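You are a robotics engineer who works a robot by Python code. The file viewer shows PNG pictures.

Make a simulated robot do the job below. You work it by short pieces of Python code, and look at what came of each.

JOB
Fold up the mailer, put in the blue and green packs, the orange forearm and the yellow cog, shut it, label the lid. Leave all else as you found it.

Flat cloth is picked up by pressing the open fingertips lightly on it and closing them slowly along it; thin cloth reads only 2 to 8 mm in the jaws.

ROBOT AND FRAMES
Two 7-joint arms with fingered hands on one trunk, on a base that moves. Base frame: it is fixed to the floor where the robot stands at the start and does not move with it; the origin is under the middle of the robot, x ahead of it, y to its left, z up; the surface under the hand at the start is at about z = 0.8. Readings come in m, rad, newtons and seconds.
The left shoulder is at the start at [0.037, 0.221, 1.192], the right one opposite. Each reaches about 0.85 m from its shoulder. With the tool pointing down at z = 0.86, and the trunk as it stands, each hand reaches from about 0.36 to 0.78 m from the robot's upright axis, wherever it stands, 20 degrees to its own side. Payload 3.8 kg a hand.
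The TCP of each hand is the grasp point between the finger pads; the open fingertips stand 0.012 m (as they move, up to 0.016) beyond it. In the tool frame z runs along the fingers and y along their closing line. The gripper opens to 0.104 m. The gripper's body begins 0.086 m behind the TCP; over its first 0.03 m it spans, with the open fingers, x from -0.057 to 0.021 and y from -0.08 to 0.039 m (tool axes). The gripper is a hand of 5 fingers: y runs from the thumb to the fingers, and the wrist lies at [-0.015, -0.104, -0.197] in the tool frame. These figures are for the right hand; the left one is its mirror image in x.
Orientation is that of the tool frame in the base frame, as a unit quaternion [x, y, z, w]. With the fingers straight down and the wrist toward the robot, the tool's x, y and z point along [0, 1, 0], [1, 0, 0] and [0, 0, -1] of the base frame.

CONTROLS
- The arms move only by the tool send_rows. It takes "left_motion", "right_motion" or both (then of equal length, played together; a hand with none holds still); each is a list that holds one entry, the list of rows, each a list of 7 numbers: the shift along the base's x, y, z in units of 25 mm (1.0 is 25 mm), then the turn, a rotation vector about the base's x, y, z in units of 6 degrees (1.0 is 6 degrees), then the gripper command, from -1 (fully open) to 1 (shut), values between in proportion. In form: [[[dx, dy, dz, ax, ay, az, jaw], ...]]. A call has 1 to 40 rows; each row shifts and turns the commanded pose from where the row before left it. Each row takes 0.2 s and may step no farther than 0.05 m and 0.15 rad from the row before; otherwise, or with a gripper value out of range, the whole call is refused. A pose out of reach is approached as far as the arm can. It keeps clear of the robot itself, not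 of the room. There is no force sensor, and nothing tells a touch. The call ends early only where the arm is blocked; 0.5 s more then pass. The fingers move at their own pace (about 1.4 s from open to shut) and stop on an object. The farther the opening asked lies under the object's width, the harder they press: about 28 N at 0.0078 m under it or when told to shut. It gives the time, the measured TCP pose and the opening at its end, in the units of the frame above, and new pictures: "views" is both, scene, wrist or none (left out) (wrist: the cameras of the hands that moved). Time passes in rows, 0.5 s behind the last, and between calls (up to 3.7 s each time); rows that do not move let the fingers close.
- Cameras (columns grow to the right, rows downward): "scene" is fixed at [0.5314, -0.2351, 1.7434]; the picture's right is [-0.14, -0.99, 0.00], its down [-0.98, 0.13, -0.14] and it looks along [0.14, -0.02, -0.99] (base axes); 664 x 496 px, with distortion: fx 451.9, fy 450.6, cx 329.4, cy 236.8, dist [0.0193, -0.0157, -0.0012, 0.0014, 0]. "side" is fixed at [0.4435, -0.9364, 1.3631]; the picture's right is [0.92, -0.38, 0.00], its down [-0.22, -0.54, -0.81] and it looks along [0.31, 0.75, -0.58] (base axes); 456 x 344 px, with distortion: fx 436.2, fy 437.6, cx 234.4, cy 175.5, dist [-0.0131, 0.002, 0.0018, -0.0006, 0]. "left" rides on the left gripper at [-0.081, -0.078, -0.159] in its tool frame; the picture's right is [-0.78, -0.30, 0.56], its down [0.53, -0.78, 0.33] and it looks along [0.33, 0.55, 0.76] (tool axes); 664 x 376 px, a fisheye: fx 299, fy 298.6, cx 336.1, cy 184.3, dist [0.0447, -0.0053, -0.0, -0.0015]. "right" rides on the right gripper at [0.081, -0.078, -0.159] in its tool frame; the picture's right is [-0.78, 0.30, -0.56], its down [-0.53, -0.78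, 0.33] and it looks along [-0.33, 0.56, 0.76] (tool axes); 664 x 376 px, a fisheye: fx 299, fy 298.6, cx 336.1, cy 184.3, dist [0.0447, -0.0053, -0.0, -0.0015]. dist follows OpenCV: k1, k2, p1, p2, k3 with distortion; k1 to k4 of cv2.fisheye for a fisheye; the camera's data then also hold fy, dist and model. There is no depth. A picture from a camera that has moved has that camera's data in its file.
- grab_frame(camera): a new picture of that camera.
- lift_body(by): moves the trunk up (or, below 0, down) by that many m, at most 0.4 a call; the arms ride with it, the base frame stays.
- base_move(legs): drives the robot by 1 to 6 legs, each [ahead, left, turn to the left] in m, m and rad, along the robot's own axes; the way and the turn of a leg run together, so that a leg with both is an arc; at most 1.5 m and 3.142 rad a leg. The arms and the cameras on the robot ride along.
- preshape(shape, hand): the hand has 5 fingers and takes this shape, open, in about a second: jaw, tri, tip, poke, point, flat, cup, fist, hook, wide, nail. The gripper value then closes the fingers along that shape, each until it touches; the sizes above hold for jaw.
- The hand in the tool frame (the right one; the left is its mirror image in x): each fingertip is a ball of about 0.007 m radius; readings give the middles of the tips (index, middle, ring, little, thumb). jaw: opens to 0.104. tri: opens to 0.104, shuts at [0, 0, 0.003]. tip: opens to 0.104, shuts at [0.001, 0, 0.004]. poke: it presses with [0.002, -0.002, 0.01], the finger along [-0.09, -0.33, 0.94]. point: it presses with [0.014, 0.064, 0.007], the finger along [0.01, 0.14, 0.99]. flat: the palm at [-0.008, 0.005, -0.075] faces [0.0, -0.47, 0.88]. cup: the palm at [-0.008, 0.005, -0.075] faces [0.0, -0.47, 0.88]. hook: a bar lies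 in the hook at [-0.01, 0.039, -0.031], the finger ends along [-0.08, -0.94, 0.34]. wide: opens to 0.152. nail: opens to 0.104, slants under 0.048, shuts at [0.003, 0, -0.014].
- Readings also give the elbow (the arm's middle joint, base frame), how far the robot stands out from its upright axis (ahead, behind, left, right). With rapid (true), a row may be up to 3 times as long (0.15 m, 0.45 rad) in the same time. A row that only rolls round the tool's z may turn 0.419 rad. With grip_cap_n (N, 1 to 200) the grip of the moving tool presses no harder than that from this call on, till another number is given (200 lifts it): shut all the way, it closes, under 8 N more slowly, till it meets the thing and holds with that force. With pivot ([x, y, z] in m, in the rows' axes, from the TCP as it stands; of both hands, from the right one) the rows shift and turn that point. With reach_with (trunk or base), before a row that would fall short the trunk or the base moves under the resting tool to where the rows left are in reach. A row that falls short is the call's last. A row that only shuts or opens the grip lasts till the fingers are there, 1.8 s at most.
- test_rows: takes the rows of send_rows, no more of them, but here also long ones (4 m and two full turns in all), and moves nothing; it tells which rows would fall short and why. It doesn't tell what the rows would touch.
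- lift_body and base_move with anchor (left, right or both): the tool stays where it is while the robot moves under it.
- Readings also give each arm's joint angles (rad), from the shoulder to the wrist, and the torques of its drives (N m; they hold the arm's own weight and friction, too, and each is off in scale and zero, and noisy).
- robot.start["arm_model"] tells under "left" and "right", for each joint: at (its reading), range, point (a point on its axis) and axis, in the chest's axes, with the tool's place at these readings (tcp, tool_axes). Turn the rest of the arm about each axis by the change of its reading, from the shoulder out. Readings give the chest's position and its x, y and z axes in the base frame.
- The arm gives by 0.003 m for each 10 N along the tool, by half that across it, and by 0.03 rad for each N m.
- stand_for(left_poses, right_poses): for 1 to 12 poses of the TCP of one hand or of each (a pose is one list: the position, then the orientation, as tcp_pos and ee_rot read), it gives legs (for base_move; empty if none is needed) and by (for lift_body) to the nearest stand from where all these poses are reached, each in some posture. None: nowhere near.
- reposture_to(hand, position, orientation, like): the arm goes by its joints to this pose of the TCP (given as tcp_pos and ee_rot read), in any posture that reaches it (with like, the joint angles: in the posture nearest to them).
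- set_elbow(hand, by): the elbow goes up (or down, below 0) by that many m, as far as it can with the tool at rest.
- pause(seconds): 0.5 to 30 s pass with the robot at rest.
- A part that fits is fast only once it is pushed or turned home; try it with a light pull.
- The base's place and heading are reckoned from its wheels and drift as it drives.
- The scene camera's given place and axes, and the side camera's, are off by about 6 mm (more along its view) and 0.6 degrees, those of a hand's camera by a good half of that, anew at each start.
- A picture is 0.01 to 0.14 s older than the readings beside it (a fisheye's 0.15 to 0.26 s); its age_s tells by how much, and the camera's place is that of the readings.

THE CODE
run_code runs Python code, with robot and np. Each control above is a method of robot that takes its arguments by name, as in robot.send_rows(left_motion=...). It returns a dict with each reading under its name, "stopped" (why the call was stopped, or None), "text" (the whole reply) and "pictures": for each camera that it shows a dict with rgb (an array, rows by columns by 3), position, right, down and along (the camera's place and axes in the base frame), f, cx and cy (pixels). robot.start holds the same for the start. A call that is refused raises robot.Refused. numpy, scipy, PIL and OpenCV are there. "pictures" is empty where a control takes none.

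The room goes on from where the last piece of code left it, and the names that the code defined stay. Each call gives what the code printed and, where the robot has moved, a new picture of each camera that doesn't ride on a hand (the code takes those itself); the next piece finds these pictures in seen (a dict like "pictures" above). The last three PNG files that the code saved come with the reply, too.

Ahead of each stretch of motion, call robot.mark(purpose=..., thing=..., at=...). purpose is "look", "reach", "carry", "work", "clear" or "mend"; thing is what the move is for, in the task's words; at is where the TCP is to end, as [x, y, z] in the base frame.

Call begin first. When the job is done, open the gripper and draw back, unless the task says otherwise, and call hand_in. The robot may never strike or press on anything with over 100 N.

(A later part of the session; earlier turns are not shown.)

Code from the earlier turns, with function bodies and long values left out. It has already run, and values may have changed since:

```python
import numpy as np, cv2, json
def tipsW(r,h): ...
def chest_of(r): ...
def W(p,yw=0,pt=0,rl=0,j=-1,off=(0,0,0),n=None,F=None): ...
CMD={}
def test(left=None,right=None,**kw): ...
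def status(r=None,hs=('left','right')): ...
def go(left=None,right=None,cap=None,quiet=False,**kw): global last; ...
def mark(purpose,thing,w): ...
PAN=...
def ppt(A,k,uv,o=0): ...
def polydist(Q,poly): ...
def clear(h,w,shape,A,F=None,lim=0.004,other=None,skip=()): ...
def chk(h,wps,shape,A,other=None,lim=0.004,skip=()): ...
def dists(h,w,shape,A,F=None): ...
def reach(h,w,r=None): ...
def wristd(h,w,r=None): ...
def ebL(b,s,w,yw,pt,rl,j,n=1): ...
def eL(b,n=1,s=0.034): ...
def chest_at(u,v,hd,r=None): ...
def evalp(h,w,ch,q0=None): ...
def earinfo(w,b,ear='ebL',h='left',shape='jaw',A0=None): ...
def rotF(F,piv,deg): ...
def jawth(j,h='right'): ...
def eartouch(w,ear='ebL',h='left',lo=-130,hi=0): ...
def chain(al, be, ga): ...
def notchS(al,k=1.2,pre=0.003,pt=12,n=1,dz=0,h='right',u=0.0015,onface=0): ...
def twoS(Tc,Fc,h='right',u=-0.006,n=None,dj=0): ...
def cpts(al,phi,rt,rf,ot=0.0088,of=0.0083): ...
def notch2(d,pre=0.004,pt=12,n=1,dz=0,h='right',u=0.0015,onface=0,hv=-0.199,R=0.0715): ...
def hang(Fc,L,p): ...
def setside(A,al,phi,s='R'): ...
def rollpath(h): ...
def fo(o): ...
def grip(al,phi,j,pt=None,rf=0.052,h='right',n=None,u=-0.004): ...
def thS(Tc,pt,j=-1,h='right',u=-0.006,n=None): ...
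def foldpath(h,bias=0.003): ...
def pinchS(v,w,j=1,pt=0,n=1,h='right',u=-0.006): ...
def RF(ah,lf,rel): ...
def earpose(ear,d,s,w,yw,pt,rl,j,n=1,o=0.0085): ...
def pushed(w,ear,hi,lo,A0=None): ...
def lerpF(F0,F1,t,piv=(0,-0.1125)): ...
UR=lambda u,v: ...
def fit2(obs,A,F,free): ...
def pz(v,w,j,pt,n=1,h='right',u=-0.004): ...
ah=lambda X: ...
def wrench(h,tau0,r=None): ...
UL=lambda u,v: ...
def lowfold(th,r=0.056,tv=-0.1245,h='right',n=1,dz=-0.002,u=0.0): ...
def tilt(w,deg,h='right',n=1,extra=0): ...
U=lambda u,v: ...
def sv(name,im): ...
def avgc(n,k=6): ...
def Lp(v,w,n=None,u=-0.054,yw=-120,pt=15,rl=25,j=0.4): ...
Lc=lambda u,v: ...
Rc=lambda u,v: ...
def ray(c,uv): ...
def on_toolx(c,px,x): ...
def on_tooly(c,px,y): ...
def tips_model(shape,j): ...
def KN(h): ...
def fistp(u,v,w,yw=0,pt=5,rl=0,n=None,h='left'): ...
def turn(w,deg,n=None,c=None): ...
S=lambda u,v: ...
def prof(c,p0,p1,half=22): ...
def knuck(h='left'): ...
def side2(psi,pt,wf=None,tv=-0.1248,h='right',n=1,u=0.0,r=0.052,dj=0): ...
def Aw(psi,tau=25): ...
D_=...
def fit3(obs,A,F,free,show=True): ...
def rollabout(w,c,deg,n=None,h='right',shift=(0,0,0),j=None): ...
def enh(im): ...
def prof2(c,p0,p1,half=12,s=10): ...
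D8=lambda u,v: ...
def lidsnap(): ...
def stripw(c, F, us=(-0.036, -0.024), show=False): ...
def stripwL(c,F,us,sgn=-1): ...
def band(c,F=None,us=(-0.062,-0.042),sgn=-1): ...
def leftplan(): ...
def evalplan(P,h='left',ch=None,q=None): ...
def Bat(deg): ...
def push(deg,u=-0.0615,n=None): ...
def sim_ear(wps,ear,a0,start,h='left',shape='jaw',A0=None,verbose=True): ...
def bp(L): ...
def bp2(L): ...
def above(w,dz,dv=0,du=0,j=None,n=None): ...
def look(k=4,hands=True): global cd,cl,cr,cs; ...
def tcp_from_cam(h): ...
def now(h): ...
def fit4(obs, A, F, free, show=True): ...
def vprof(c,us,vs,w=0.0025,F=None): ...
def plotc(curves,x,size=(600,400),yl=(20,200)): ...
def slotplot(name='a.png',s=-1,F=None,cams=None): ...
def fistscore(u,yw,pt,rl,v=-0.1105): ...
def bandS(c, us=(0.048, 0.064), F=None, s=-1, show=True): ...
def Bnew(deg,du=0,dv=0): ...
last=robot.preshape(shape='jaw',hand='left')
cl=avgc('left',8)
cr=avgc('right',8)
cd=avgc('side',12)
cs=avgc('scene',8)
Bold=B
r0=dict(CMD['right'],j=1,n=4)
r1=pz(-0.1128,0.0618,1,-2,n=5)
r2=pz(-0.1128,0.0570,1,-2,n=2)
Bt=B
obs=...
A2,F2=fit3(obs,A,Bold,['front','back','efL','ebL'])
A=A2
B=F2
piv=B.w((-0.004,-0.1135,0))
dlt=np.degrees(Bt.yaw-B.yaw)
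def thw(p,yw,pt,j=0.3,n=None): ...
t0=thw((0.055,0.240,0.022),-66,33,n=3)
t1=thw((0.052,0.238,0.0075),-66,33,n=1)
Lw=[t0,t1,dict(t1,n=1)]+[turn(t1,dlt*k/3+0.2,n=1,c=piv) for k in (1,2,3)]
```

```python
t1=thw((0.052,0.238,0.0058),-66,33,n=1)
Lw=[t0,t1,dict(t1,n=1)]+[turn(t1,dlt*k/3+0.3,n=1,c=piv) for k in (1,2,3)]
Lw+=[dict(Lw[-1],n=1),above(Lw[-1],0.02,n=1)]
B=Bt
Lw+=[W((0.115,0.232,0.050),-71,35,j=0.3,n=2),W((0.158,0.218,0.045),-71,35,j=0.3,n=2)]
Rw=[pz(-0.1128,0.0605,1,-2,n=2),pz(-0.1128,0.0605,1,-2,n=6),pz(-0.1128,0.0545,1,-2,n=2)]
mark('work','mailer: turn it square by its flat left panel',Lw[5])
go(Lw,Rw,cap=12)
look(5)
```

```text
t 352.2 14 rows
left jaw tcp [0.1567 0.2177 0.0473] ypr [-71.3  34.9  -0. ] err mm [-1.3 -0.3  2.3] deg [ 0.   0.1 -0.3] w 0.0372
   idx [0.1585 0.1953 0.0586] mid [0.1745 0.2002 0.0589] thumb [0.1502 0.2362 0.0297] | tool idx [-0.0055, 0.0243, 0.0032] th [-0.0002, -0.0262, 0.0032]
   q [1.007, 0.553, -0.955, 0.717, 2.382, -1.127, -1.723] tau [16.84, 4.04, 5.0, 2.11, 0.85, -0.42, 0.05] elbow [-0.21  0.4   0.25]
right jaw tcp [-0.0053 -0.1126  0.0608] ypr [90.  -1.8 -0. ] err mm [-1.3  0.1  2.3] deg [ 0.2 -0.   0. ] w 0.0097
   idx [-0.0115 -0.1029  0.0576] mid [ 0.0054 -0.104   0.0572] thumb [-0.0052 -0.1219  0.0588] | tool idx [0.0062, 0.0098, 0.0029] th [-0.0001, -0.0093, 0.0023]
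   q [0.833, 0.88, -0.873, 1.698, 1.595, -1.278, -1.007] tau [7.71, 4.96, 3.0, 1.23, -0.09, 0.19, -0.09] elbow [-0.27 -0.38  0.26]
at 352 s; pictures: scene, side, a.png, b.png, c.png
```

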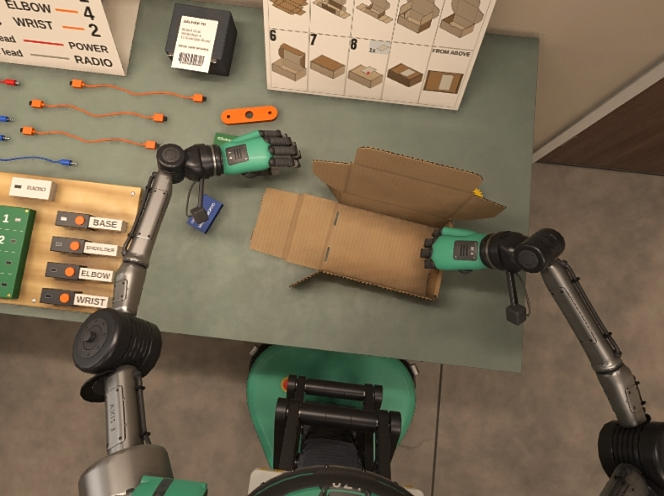

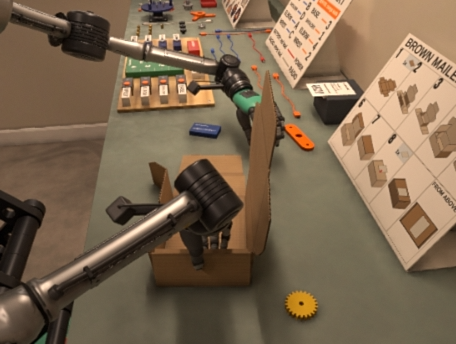

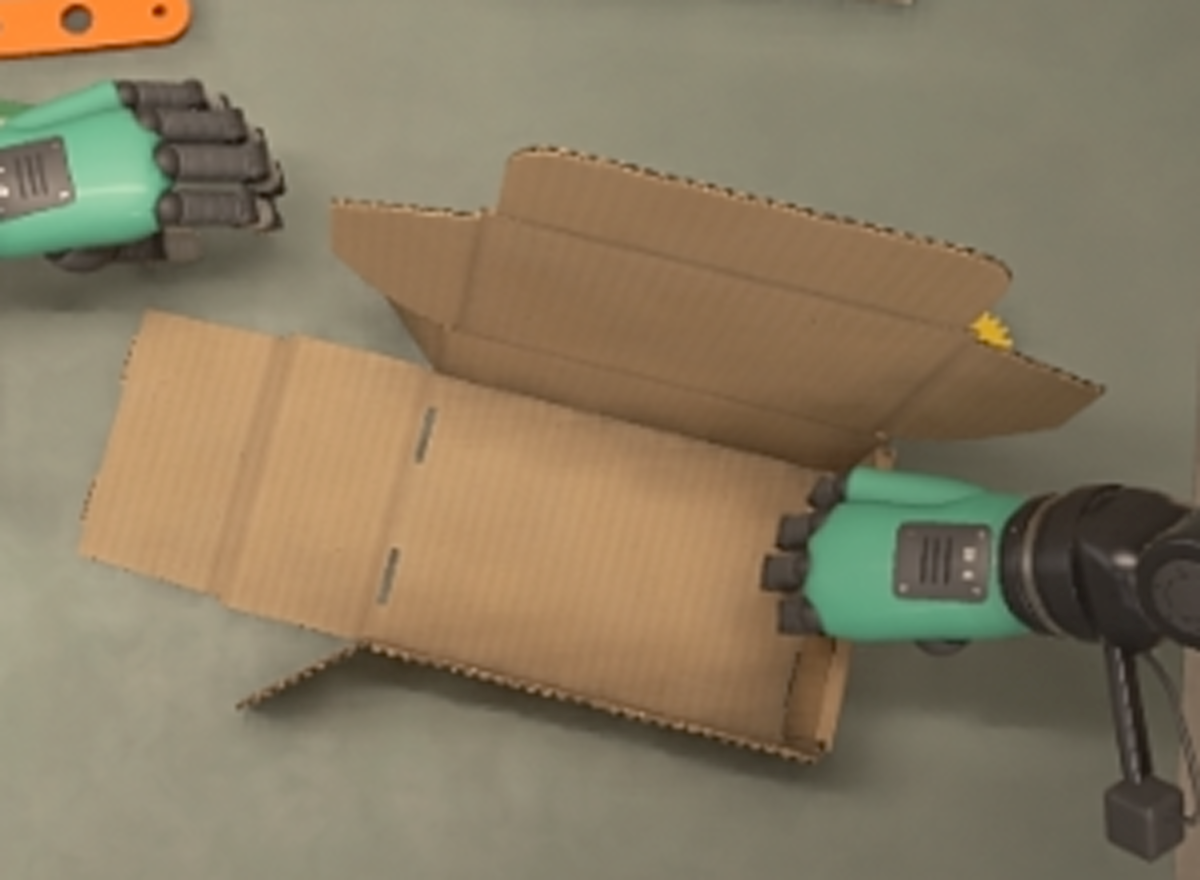

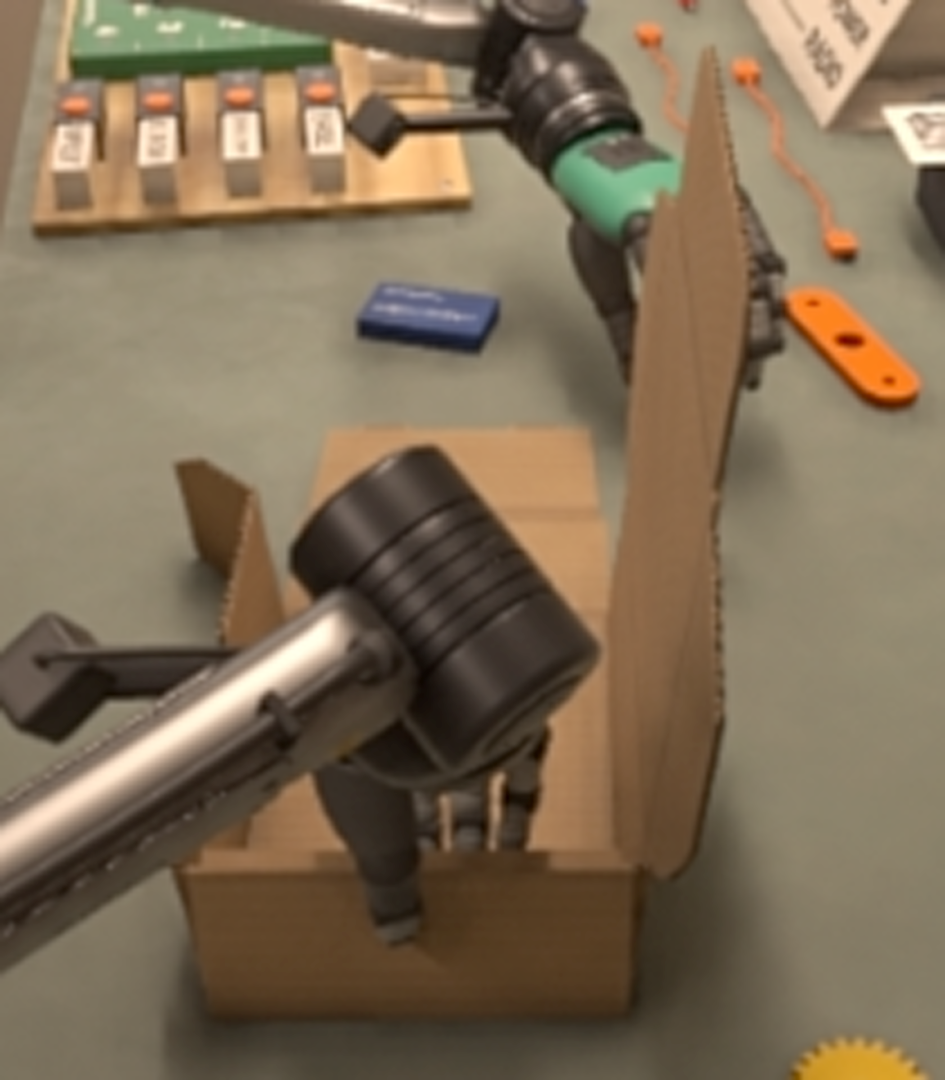

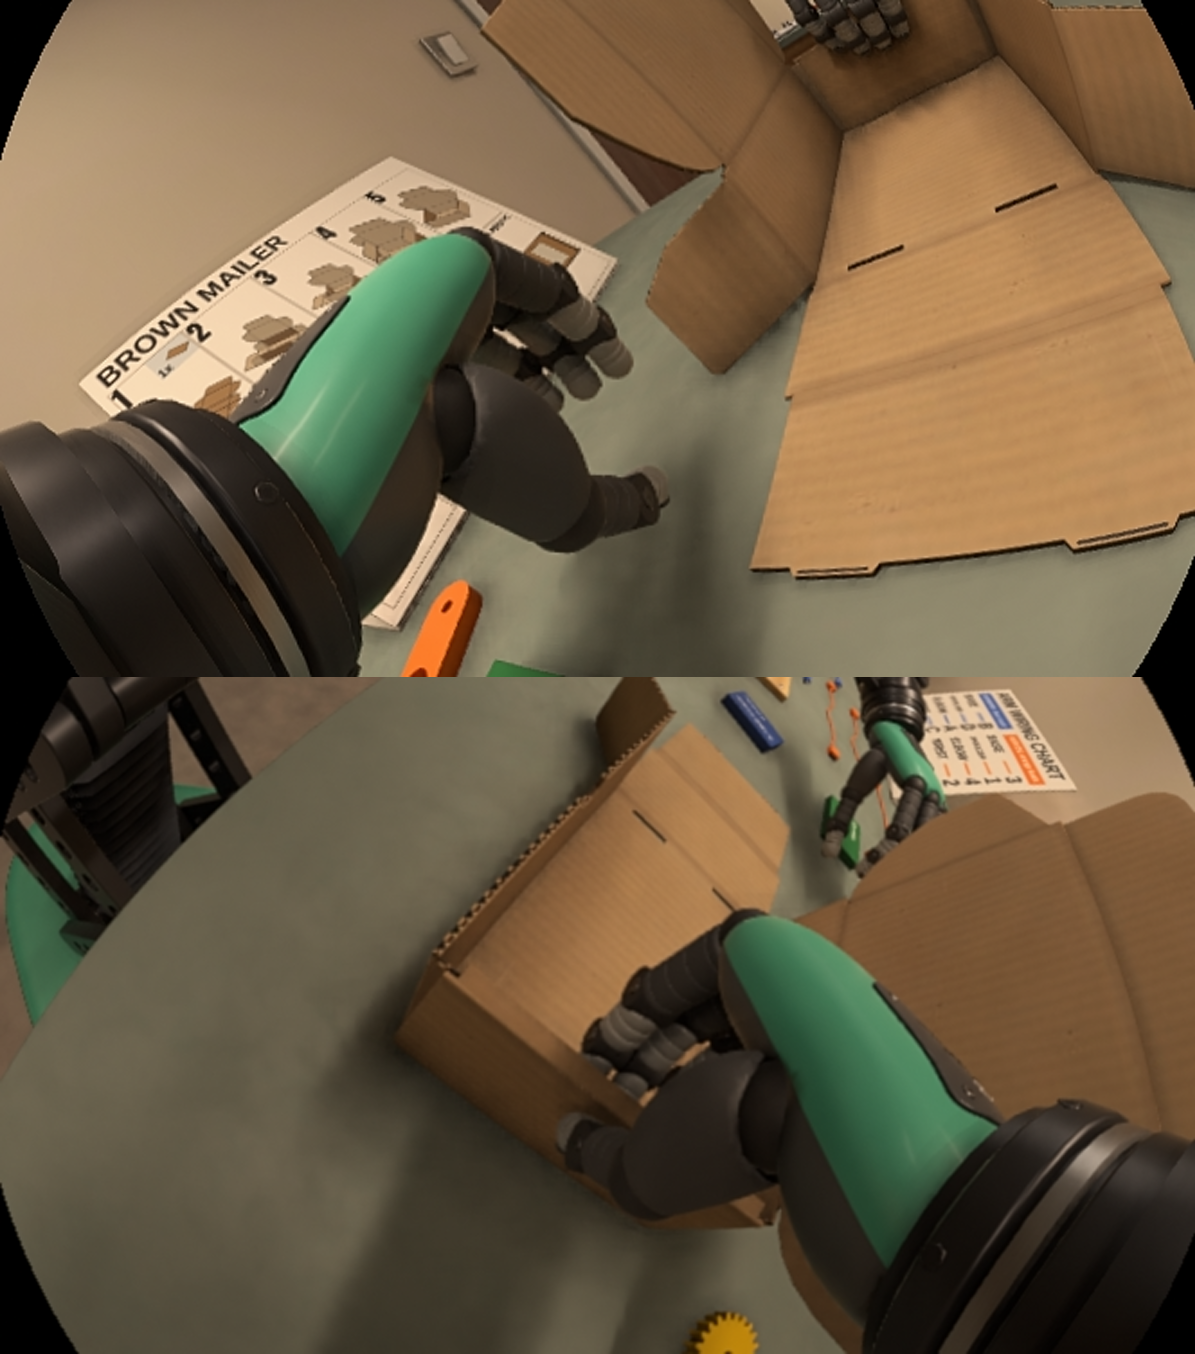

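```python
obs=[(cs,'front',(-0.149,0.1125),S(360,647)),(cs,'front',(-0.149,-0.1125),S(816,761)),(cs,'iL',(0.068,0.2705),S(148,311)),(cs,'iL',(-0.068,0.2705),S(80,553)),(cs,'oL',(0.0755,0.191),S(296,335)),(cs,'base',(-0.0395,0.109),S(389,576)),(cs,'base',(0.0395,0.109),S(426,435)),
(cs,'tuck',(0.293,0.1),S(496,215)),(cs,'dR',(0.2645,-0.17),S(1105,389)),(cs,'dL',(0.2645,0.17),S(331,202)),(cd,'oR',(0.0755,-0.1165),D_(632,1012)),(cd,'oR',(-0.0755,-0.1165),D_(210,1016)),(cs,'efL',(-0.131,0.182),S(238,708)),
(cl,'ebL',(0.131,0.182),Lc(646,301)),(cl,'ebL',(0.0775,0.18),Lc(719,374)),(cl,'base',(-0.0395,0.109),Lc(1026,198)),(cl,'base',(0.0395,0.109),Lc(875,257))]
A2,F2=fit3(obs,A,F2,['front','back','efL','ebL']); A=A2; B=F2; status(hs=['left'])
print([ppt(A,'ebL',p).round(3) for p in PAN['ebL'][3]])
L2=[(0.150,0.205,0.040,-56,38,0.3),(0.150,0.170,0.034,-56,38,0.3),(0.134,0.158,0.033,-58,38,0.3),(0.114,0.17,0.033,-63,39,0.3),(0.092,0.178,0.034,-69,43,0.4),(0.064,0.174,0.036,-74,45,0.55),(0.039,0.157,0.037,-79,45,0.7),(0.018,0.133,0.037,-84,45,0.75),(0.004,0.108,0.037,-88,45,0.75),(0.003,0.082,0.037,-90,45,0.75),(0.013,0.056,0.037,-92,45,0.75)]
evalplan({'back':bp2(L2)},'left',chest_of(last)); print([round(wristd('left',w),3) for w in bp2(L2)])
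log=sim_ear(bp2(L2),'ebL',A['ebL'],CMD['left'])
```

```text
cen [ 0.6221 -0.3606] yaw -21.97 {'front': 82.7, 'back': 84.2, 'efL': -41.1, 'ebL': -47.4} res [ 0.6 -0.1  1.   0.5  0.4 -0.3  0.2  0.1  0.1 -0.6  0.7  0.2  0.7 -0.3 -0.5 -0.1  0.2  0.7  0.1 -0.1 -0.2  1.4  0.6  1.   0.  -0.  -0.7  0.9 -0.2 -0.   1.5
  0.8  0.9  1.7]
left jaw tcp [0.1109 0.2369 0.0473] ypr [-63.7  34.9  -0. ] err mm [-1.3 -0.5  2.3] deg [ 0.   0.1 -0.3] w 0.0372
   idx [0.1156 0.2149 0.0586] mid [0.1309 0.2219 0.0589] thumb [0.102  0.2544 0.0297] | tool idx [-0.0055, 0.0243, 0.0032] th [-0.0002, -0.0262, 0.0032]
   q [1.007, 0.553, -0.955, 0.717, 2.382, -1.127, -1.723] tau [16.84, 4.04, 5.0, 2.11, 0.85, -0.42, 0.05] elbow [-0.28  0.37  0.25]
[array([0.074, 0.112, 0.005]), array([0.122, 0.157, 0.   ]), array([0.125, 0.16 , 0.003]), array([0.13 , 0.16 , 0.053]), array([0.113, 0.143, 0.067]), array([0.081, 0.112, 0.074])]
back 0/0.60j3 0/0.63j1 0/0.65j1 0/0.68j1 0/0.65j5 0/0.56j5 0/0.52j5 0/0.51j5 0/0.51j5 0/0.52j5 0/0.51j5 wr 0.608 q [ 0.7  0.2 -0.5  0.9  1.9 -1.5 -1.7]
[np.float64(0.608), np.float64(0.601), np.float64(0.592), np.float64(0.594), np.float64(0.603), np.float64(0.597), np.float64(0.587), np.float64(0.58), np.float64(0.575), np.float64(0.576), np.float64(0.588)]
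[0.114 0.235 0.045] -47.39686375975182 None
[0.126 0.226 0.043] -47.39686375975182 None
[0.137 0.216 0.042] -47.39686375975182 None
[0.148 0.207 0.04 ] -47.39686375975182 None
[0.15  0.193 0.038] -47.39686375975182 None
[0.15  0.179 0.035] -47.39686375975182 None
[0.145 0.167 0.034] -47.39686375975182 None
[0.134 0.158 0.033] -47.39686375975182 None
[0.121 0.166 0.033] -40.89686375975182 ('idxM', np.float64(0.054), np.float64(0.07), np.float64(3.5))
[0.109 0.172 0.033] -21.396863759751817 ('idxM', np.float64(0.05), np.float64(0.069), np.float64(4.5))
[0.095 0.177 0.034] -1.8968637597518168 ('idxM', np.float64(0.051), np.float64(0.067), np.float64(4.0))
[0.081 0.176 0.035] 15.103136240248183 ('idxM', np.float64(0.05), np.float64(0.066), np.float64(3.5))
[0.067 0.174 0.036] 30.103136240248183 ('idxM', np.float64(0.054), np.float64(0.064), np.float64(2.5))
[0.055 0.168 0.036] 44.60313624024818 ('idxM', np.float64(0.05), np.float64(0.055), np.float64(3.0))
[0.044 0.16  0.037] 58.60313624024818 ('idxM', np.float64(0.053), np.float64(0.053), np.float64(2.5))
[0.033 0.15  0.037] 72.60313624024818 ('idxT', np.float64(0.053), np.float64(0.039), np.float64(3.0))
[0.024 0.14  0.037] 84.60313624024818 ('midM', np.float64(0.044), np.float64(0.051), np.float64(2.0))
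[0.015 0.128 0.037] 98.60313624024818 ('midM', np.float64(0.051), np.float64(0.05), np.float64(2.5))
[0.008 0.116 0.037] 111.10313624024818 ('ringM', np.float64(0.043), np.float64(0.055), np.float64(3.0))
[0.004 0.102 0.037] 123.60313624024818 ('ringM', np.float64(0.051), np.float64(0.054), np.float64(2.5))
[0.003 0.088 0.037] 139.10313624024818 ('litT', np.float64(0.042), np.float64(0.053), np.float64(2.5))
[0.006 0.074 0.037] 152.10313624024818 ('litT', np.float64(0.051), np.float64(0.053), np.float64(2.5))
[0.011 0.061 0.037] 162.60313624024818 ('litT', np.float64(0.06), np.float64(0.054), np.float64(2.0))
[0.013 0.056 0.037] 165.60313624024818 ('litT', np.float64(0.064), np.float64(0.054), np.float64(1.5))
{'table': (0.0067, 'thT', -30), 'dL': (0.0072, 'palm', 166), 'oL': (0.0074, 'thT', 15), 'sL': (0.0081, 'thT', 15), 'iL': (0.009, 'thT', 15), 'lid': (0.0088, 'palm', 166)}
at 352 s; pictures: none, as the robot has not moved
```

```python
back=bp2(L2); ns=[2,2,2,2,1,1,1,1,1,1,2]
back=[dict(w,n=n) for w,n in zip(back,ns)]
mark('work','mailer: fold the back left ear in',back[-1])
go(left=back)
look(4)
```

```text
t 355.9 16 rows
left jaw tcp [0.0102 0.0563 0.0383] ypr [-92.   45.1  -0. ] err mm [-2.8  0.3  1.3] deg [-0.1  0.  -0. ] w 0.0128
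   idx [0.0043 0.0437 0.0447] mid [0.0215 0.0445 0.0455] thumb [0.0104 0.064  0.0268] | tool idx [-0.0054, 0.0135, 0.0045] th [-0.0001, -0.0136, 0.0026]
   q [0.885, 0.379, -0.974, 0.892, 2.358, -1.323, -1.813] tau [14.91, 2.04, 4.85, 3.21, 0.92, -0.33, 0.12] elbow [-0.27  0.33  0.21]
at 356 s; pictures: scene, side, a.png, b.png, c.png
```

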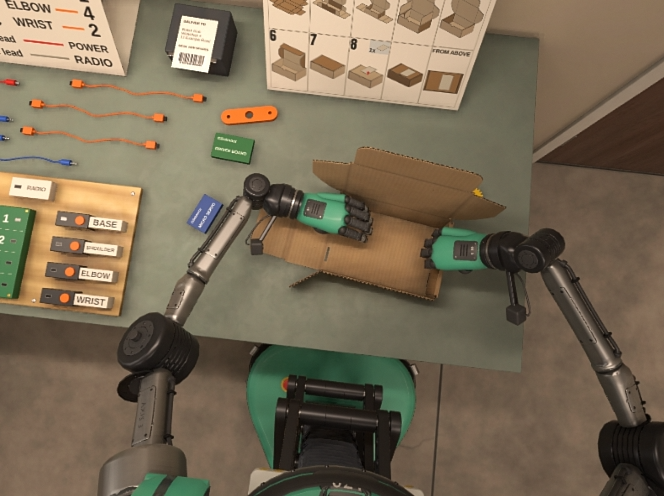

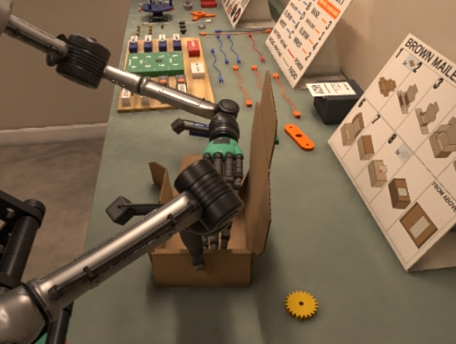

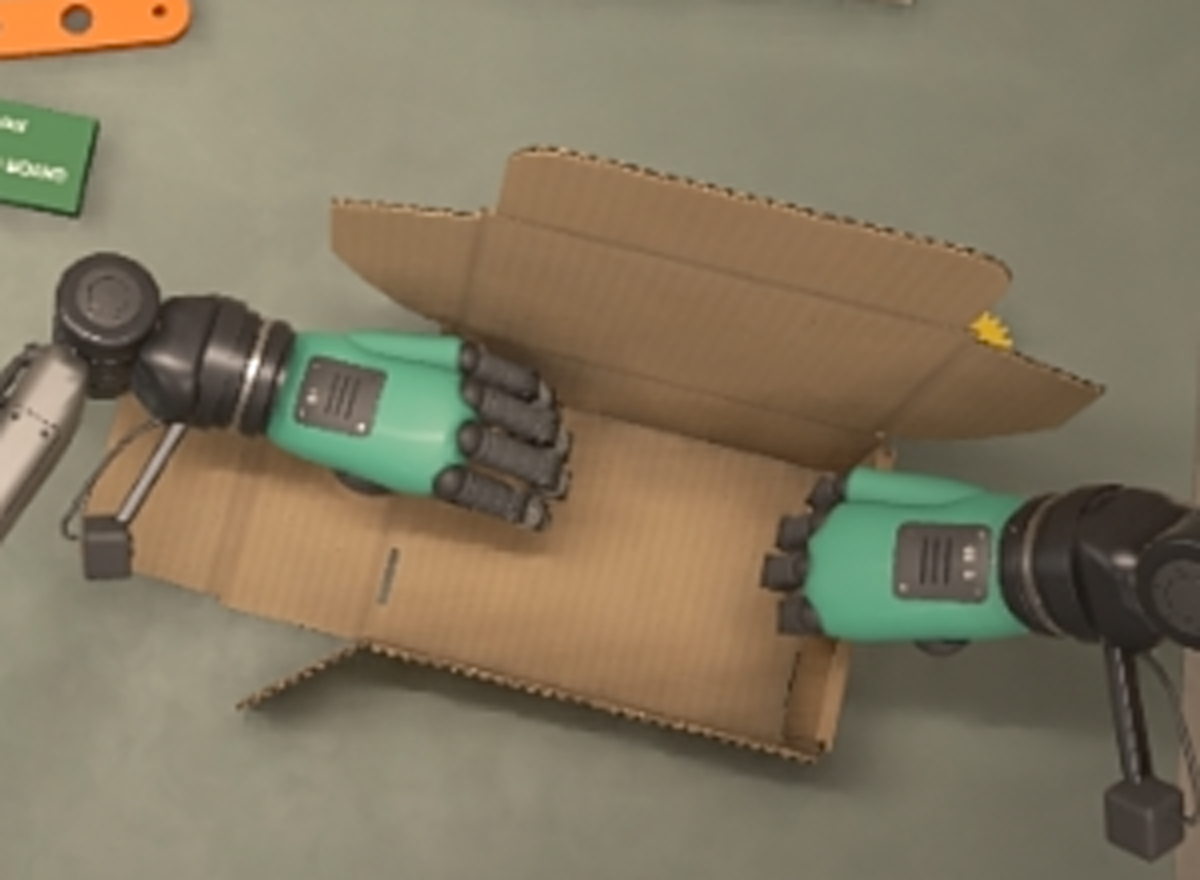

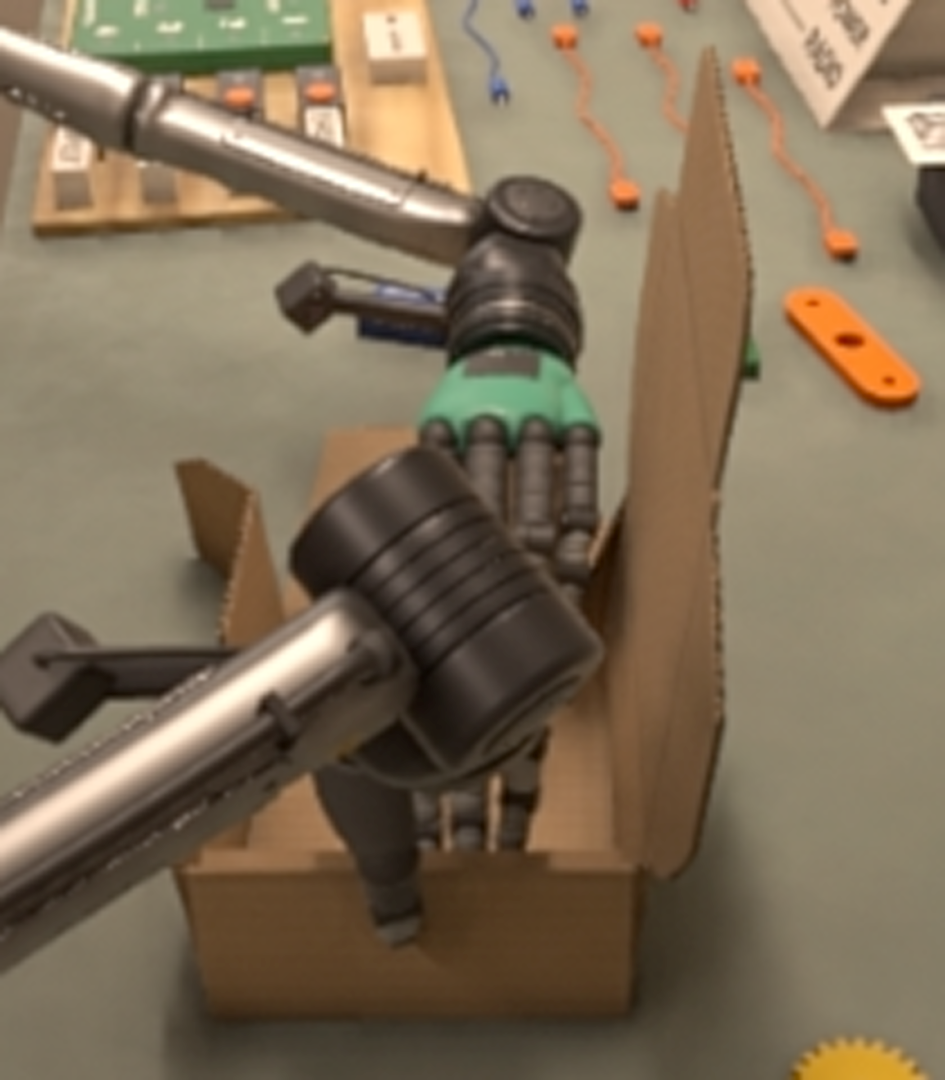

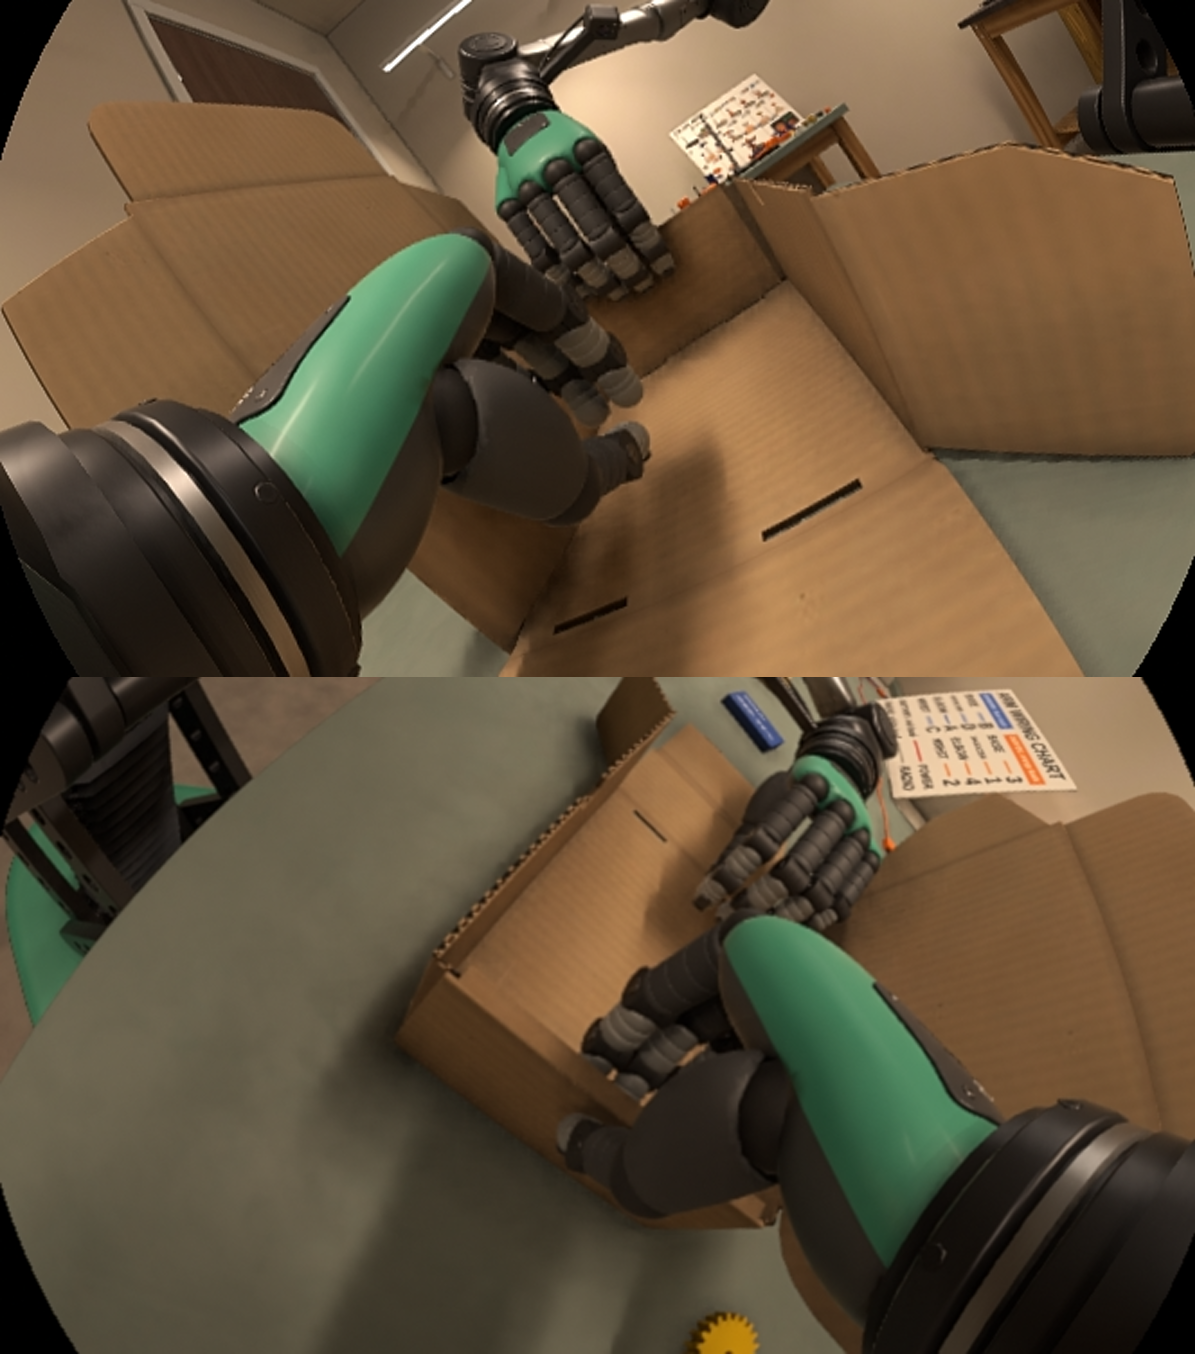

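```python
ret=[W((0.0185,0.056,0.037),-92,45,j=0.75,n=1),W((0.0185,0.056,0.037),-92,45,j=0.75,n=1),W((-0.004,0.070,0.038),-90,45,j=0.75,n=1),W((-0.016,0.100,0.040),-88,45,j=0.6,n=1),W((-0.022,0.135,0.046),-88,45,j=0.4,n=1),W((-0.034,0.168,0.060),-88,46,j=0.2,n=1)]
def thL(p,j=0.05,yw=-88,pt=46,n=1): return W(p,yw,pt,0,j=j,off=jawth(j),n=n)
ar=[thL((-0.066,0.205,0.048)),thL((-0.105,0.205,0.050)),thL((-0.140,0.190,0.050)),thL((-0.148,0.160,0.050))]
fr=[earpose('efL',d,0.052,0.05,-88,46,0,0.05) for d in (-58,-35,-10,15,40,65,90,115,138,155,167)]
A3=dict(A,ebL=83)
print('retreat'); 
for w in ret[2:]+ar: print(clear('left',w,'jaw',A3,lim=0.006))
log=sim_ear(ar+fr,'efL',A['efL'],ret[-1],A0=A3)
test(ret+ar+fr);
```

```text
retreat
['ebL:thB 4']
['ebL:litM 1']
['ebL:ringT -3']
[]
[]
[]
[]
[]
[-0.036  0.169  0.061] -41.068648590948946 None
[-0.048  0.176  0.066] -41.068648590948946 None
[-0.06   0.182  0.071] -41.068648590948946 None
[-0.074  0.185  0.074] -41.068648590948946 None
[-0.088  0.185  0.075] -41.068648590948946 None
[-0.102  0.185  0.075] -41.068648590948946 None
[-0.115  0.18   0.075] -41.068648590948946 None
[-0.129  0.174  0.075] -41.068648590948946 None
[-0.14   0.167  0.075] -41.068648590948946 None
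[-0.144  0.153  0.075] -41.068648590948946 None
[-0.147  0.14   0.075] -41.068648590948946 None
[-0.139  0.128  0.073] -41.068648590948946 None
[-0.131  0.117  0.071] -39.568648590948946 ('thP', np.float64(0.07), np.float64(0.058), np.float64(0.5))
[-0.123  0.119  0.071] -32.068648590948946 ('thP', np.float64(0.069), np.float64(0.064), np.float64(2.0))
[-0.116  0.13   0.072] -23.568648590948946 ('thP', np.float64(0.07), np.float64(0.057), np.float64(2.0))
[-0.104  0.137  0.073] -12.568648590948946 ('thP', np.float64(0.071), np.float64(0.057), np.float64(2.0))
[-0.091  0.143  0.075] -2.0686485909489463 ('thT', np.float64(0.066), np.float64(0.055), np.float64(2.5))
[-0.077  0.144  0.077] 12.931351409051054 ('thT', np.float64(0.051), np.float64(0.05), np.float64(3.0))
[-0.063  0.141  0.078] 28.931351409051054 ('thT', np.float64(0.051), np.float64(0.05), np.float64(3.5))
[-0.051  0.135  0.08 ] 43.931351409051054 ('thT', np.float64(0.051), np.float64(0.05), np.float64(3.0))
[-0.04   0.126  0.081] 59.931351409051054 ('thT', np.float64(0.051), np.float64(0.05), np.float64(3.0))
[-0.033  0.114  0.082] 75.43135140905105 ('thT', np.float64(0.051), np.float64(0.05), np.float64(3.0))
[-0.028  0.101  0.083] 90.93135140905105 ('thT', np.float64(0.052), np.float64(0.05), np.float64(3.0))
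[-0.029  0.086  0.083] 106.93135140905105 ('thT', np.float64(0.051), np.float64(0.05), np.float64(3.5))
[-0.031  0.073  0.082] 121.43135140905105 ('thT', np.float64(0.051), np.float64(0.05), np.float64(2.5))
[-0.037  0.061  0.082] 135.93135140905105 ('thT', np.float64(0.051), np.float64(0.05), np.float64(2.5))
[-0.046  0.052  0.081] 150.43135140905105 ('thT', np.float64(0.051), np.float64(0.05), np.float64(3.0))
[-0.057  0.045  0.079] 164.93135140905105 ('thT', np.float64(0.051), np.float64(0.05), np.float64(3.0))
[-0.06   0.043  0.079] 167.93135140905105 ('thT', np.float64(0.052), np.float64(0.05), np.float64(3.0))
{'front': (0.0083, 'thP', 168)}
21 rows: every row is in reach
left fingertips at the last pose, as now bent (base frame): [[0.573, -0.307, 0.886], [0.589, -0.312, 0.886], [0.604, -0.316, 0.889], [0.621, -0.314, 0.899], [0.585, -0.29, 0.867]]
at 356 s; pictures: scene, side
```

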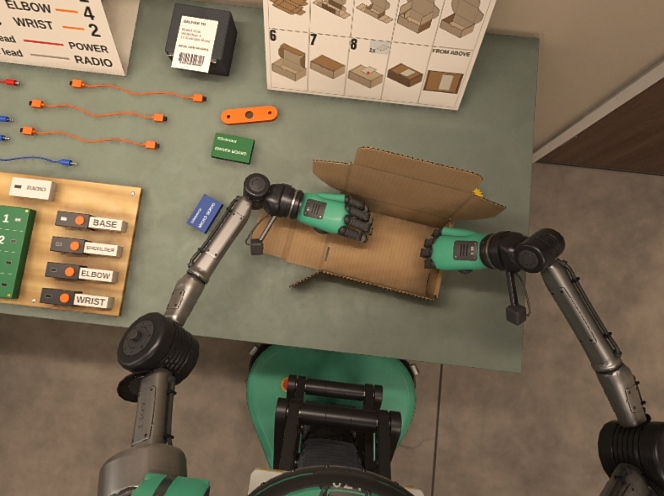

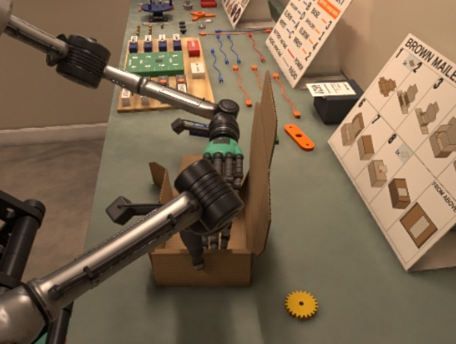

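```python
ret=[W((0.018,0.056,0.037),-92,45,j=0.75,n=2),W((0.002,0.080,0.037),-90,45,j=0.75,n=1),W((0.000,0.108,0.038),-88,45,j=0.75,n=1),W((-0.002,0.138,0.042),-87,45,j=0.55,n=1),W((-0.022,0.168,0.056),-88,46,j=0.3,n=1)]
ar=[thL((-0.062,0.205,0.048)),thL((-0.105,0.208,0.050)),thL((-0.143,0.193,0.050)),thL((-0.151,0.160,0.050),n=2)]
fr=[earpose('efL',d,0.052,0.05,-88,46,0,0.05) for d in (-58,-35,-10,15,40,65,90,115,138,155,165,166)]
mark('work','mailer: fold the front left ear in',fr[-1])
go(left=ret+ar+fr)
look(4)
```

```text
t 361.2 24 rows
left jaw tcp [-0.0586  0.0437  0.0799] ypr [-88.1  45.9   0.1] err mm [ 0.1 -0.   1. ] deg [ 0.1 -0.1 -0.1] w 0.0484
   idx [-0.0634  0.0184  0.0996] mid [-0.0471  0.019   0.0999] thumb [-0.0585  0.0629  0.0554] | tool idx [-0.0056, 0.0317, 0.0043] th [0.0007, -0.0309, 0.0033]
   q [0.658, 0.66, -0.901, 1.51, 2.335, -1.038, -1.63] tau [12.17, 2.91, 5.64, 3.47, 0.98, -0.45, 0.14] elbow [-0.35  0.39  0.2 ]
at 361 s; pictures: scene, side, a.png, b.png, c.png
```

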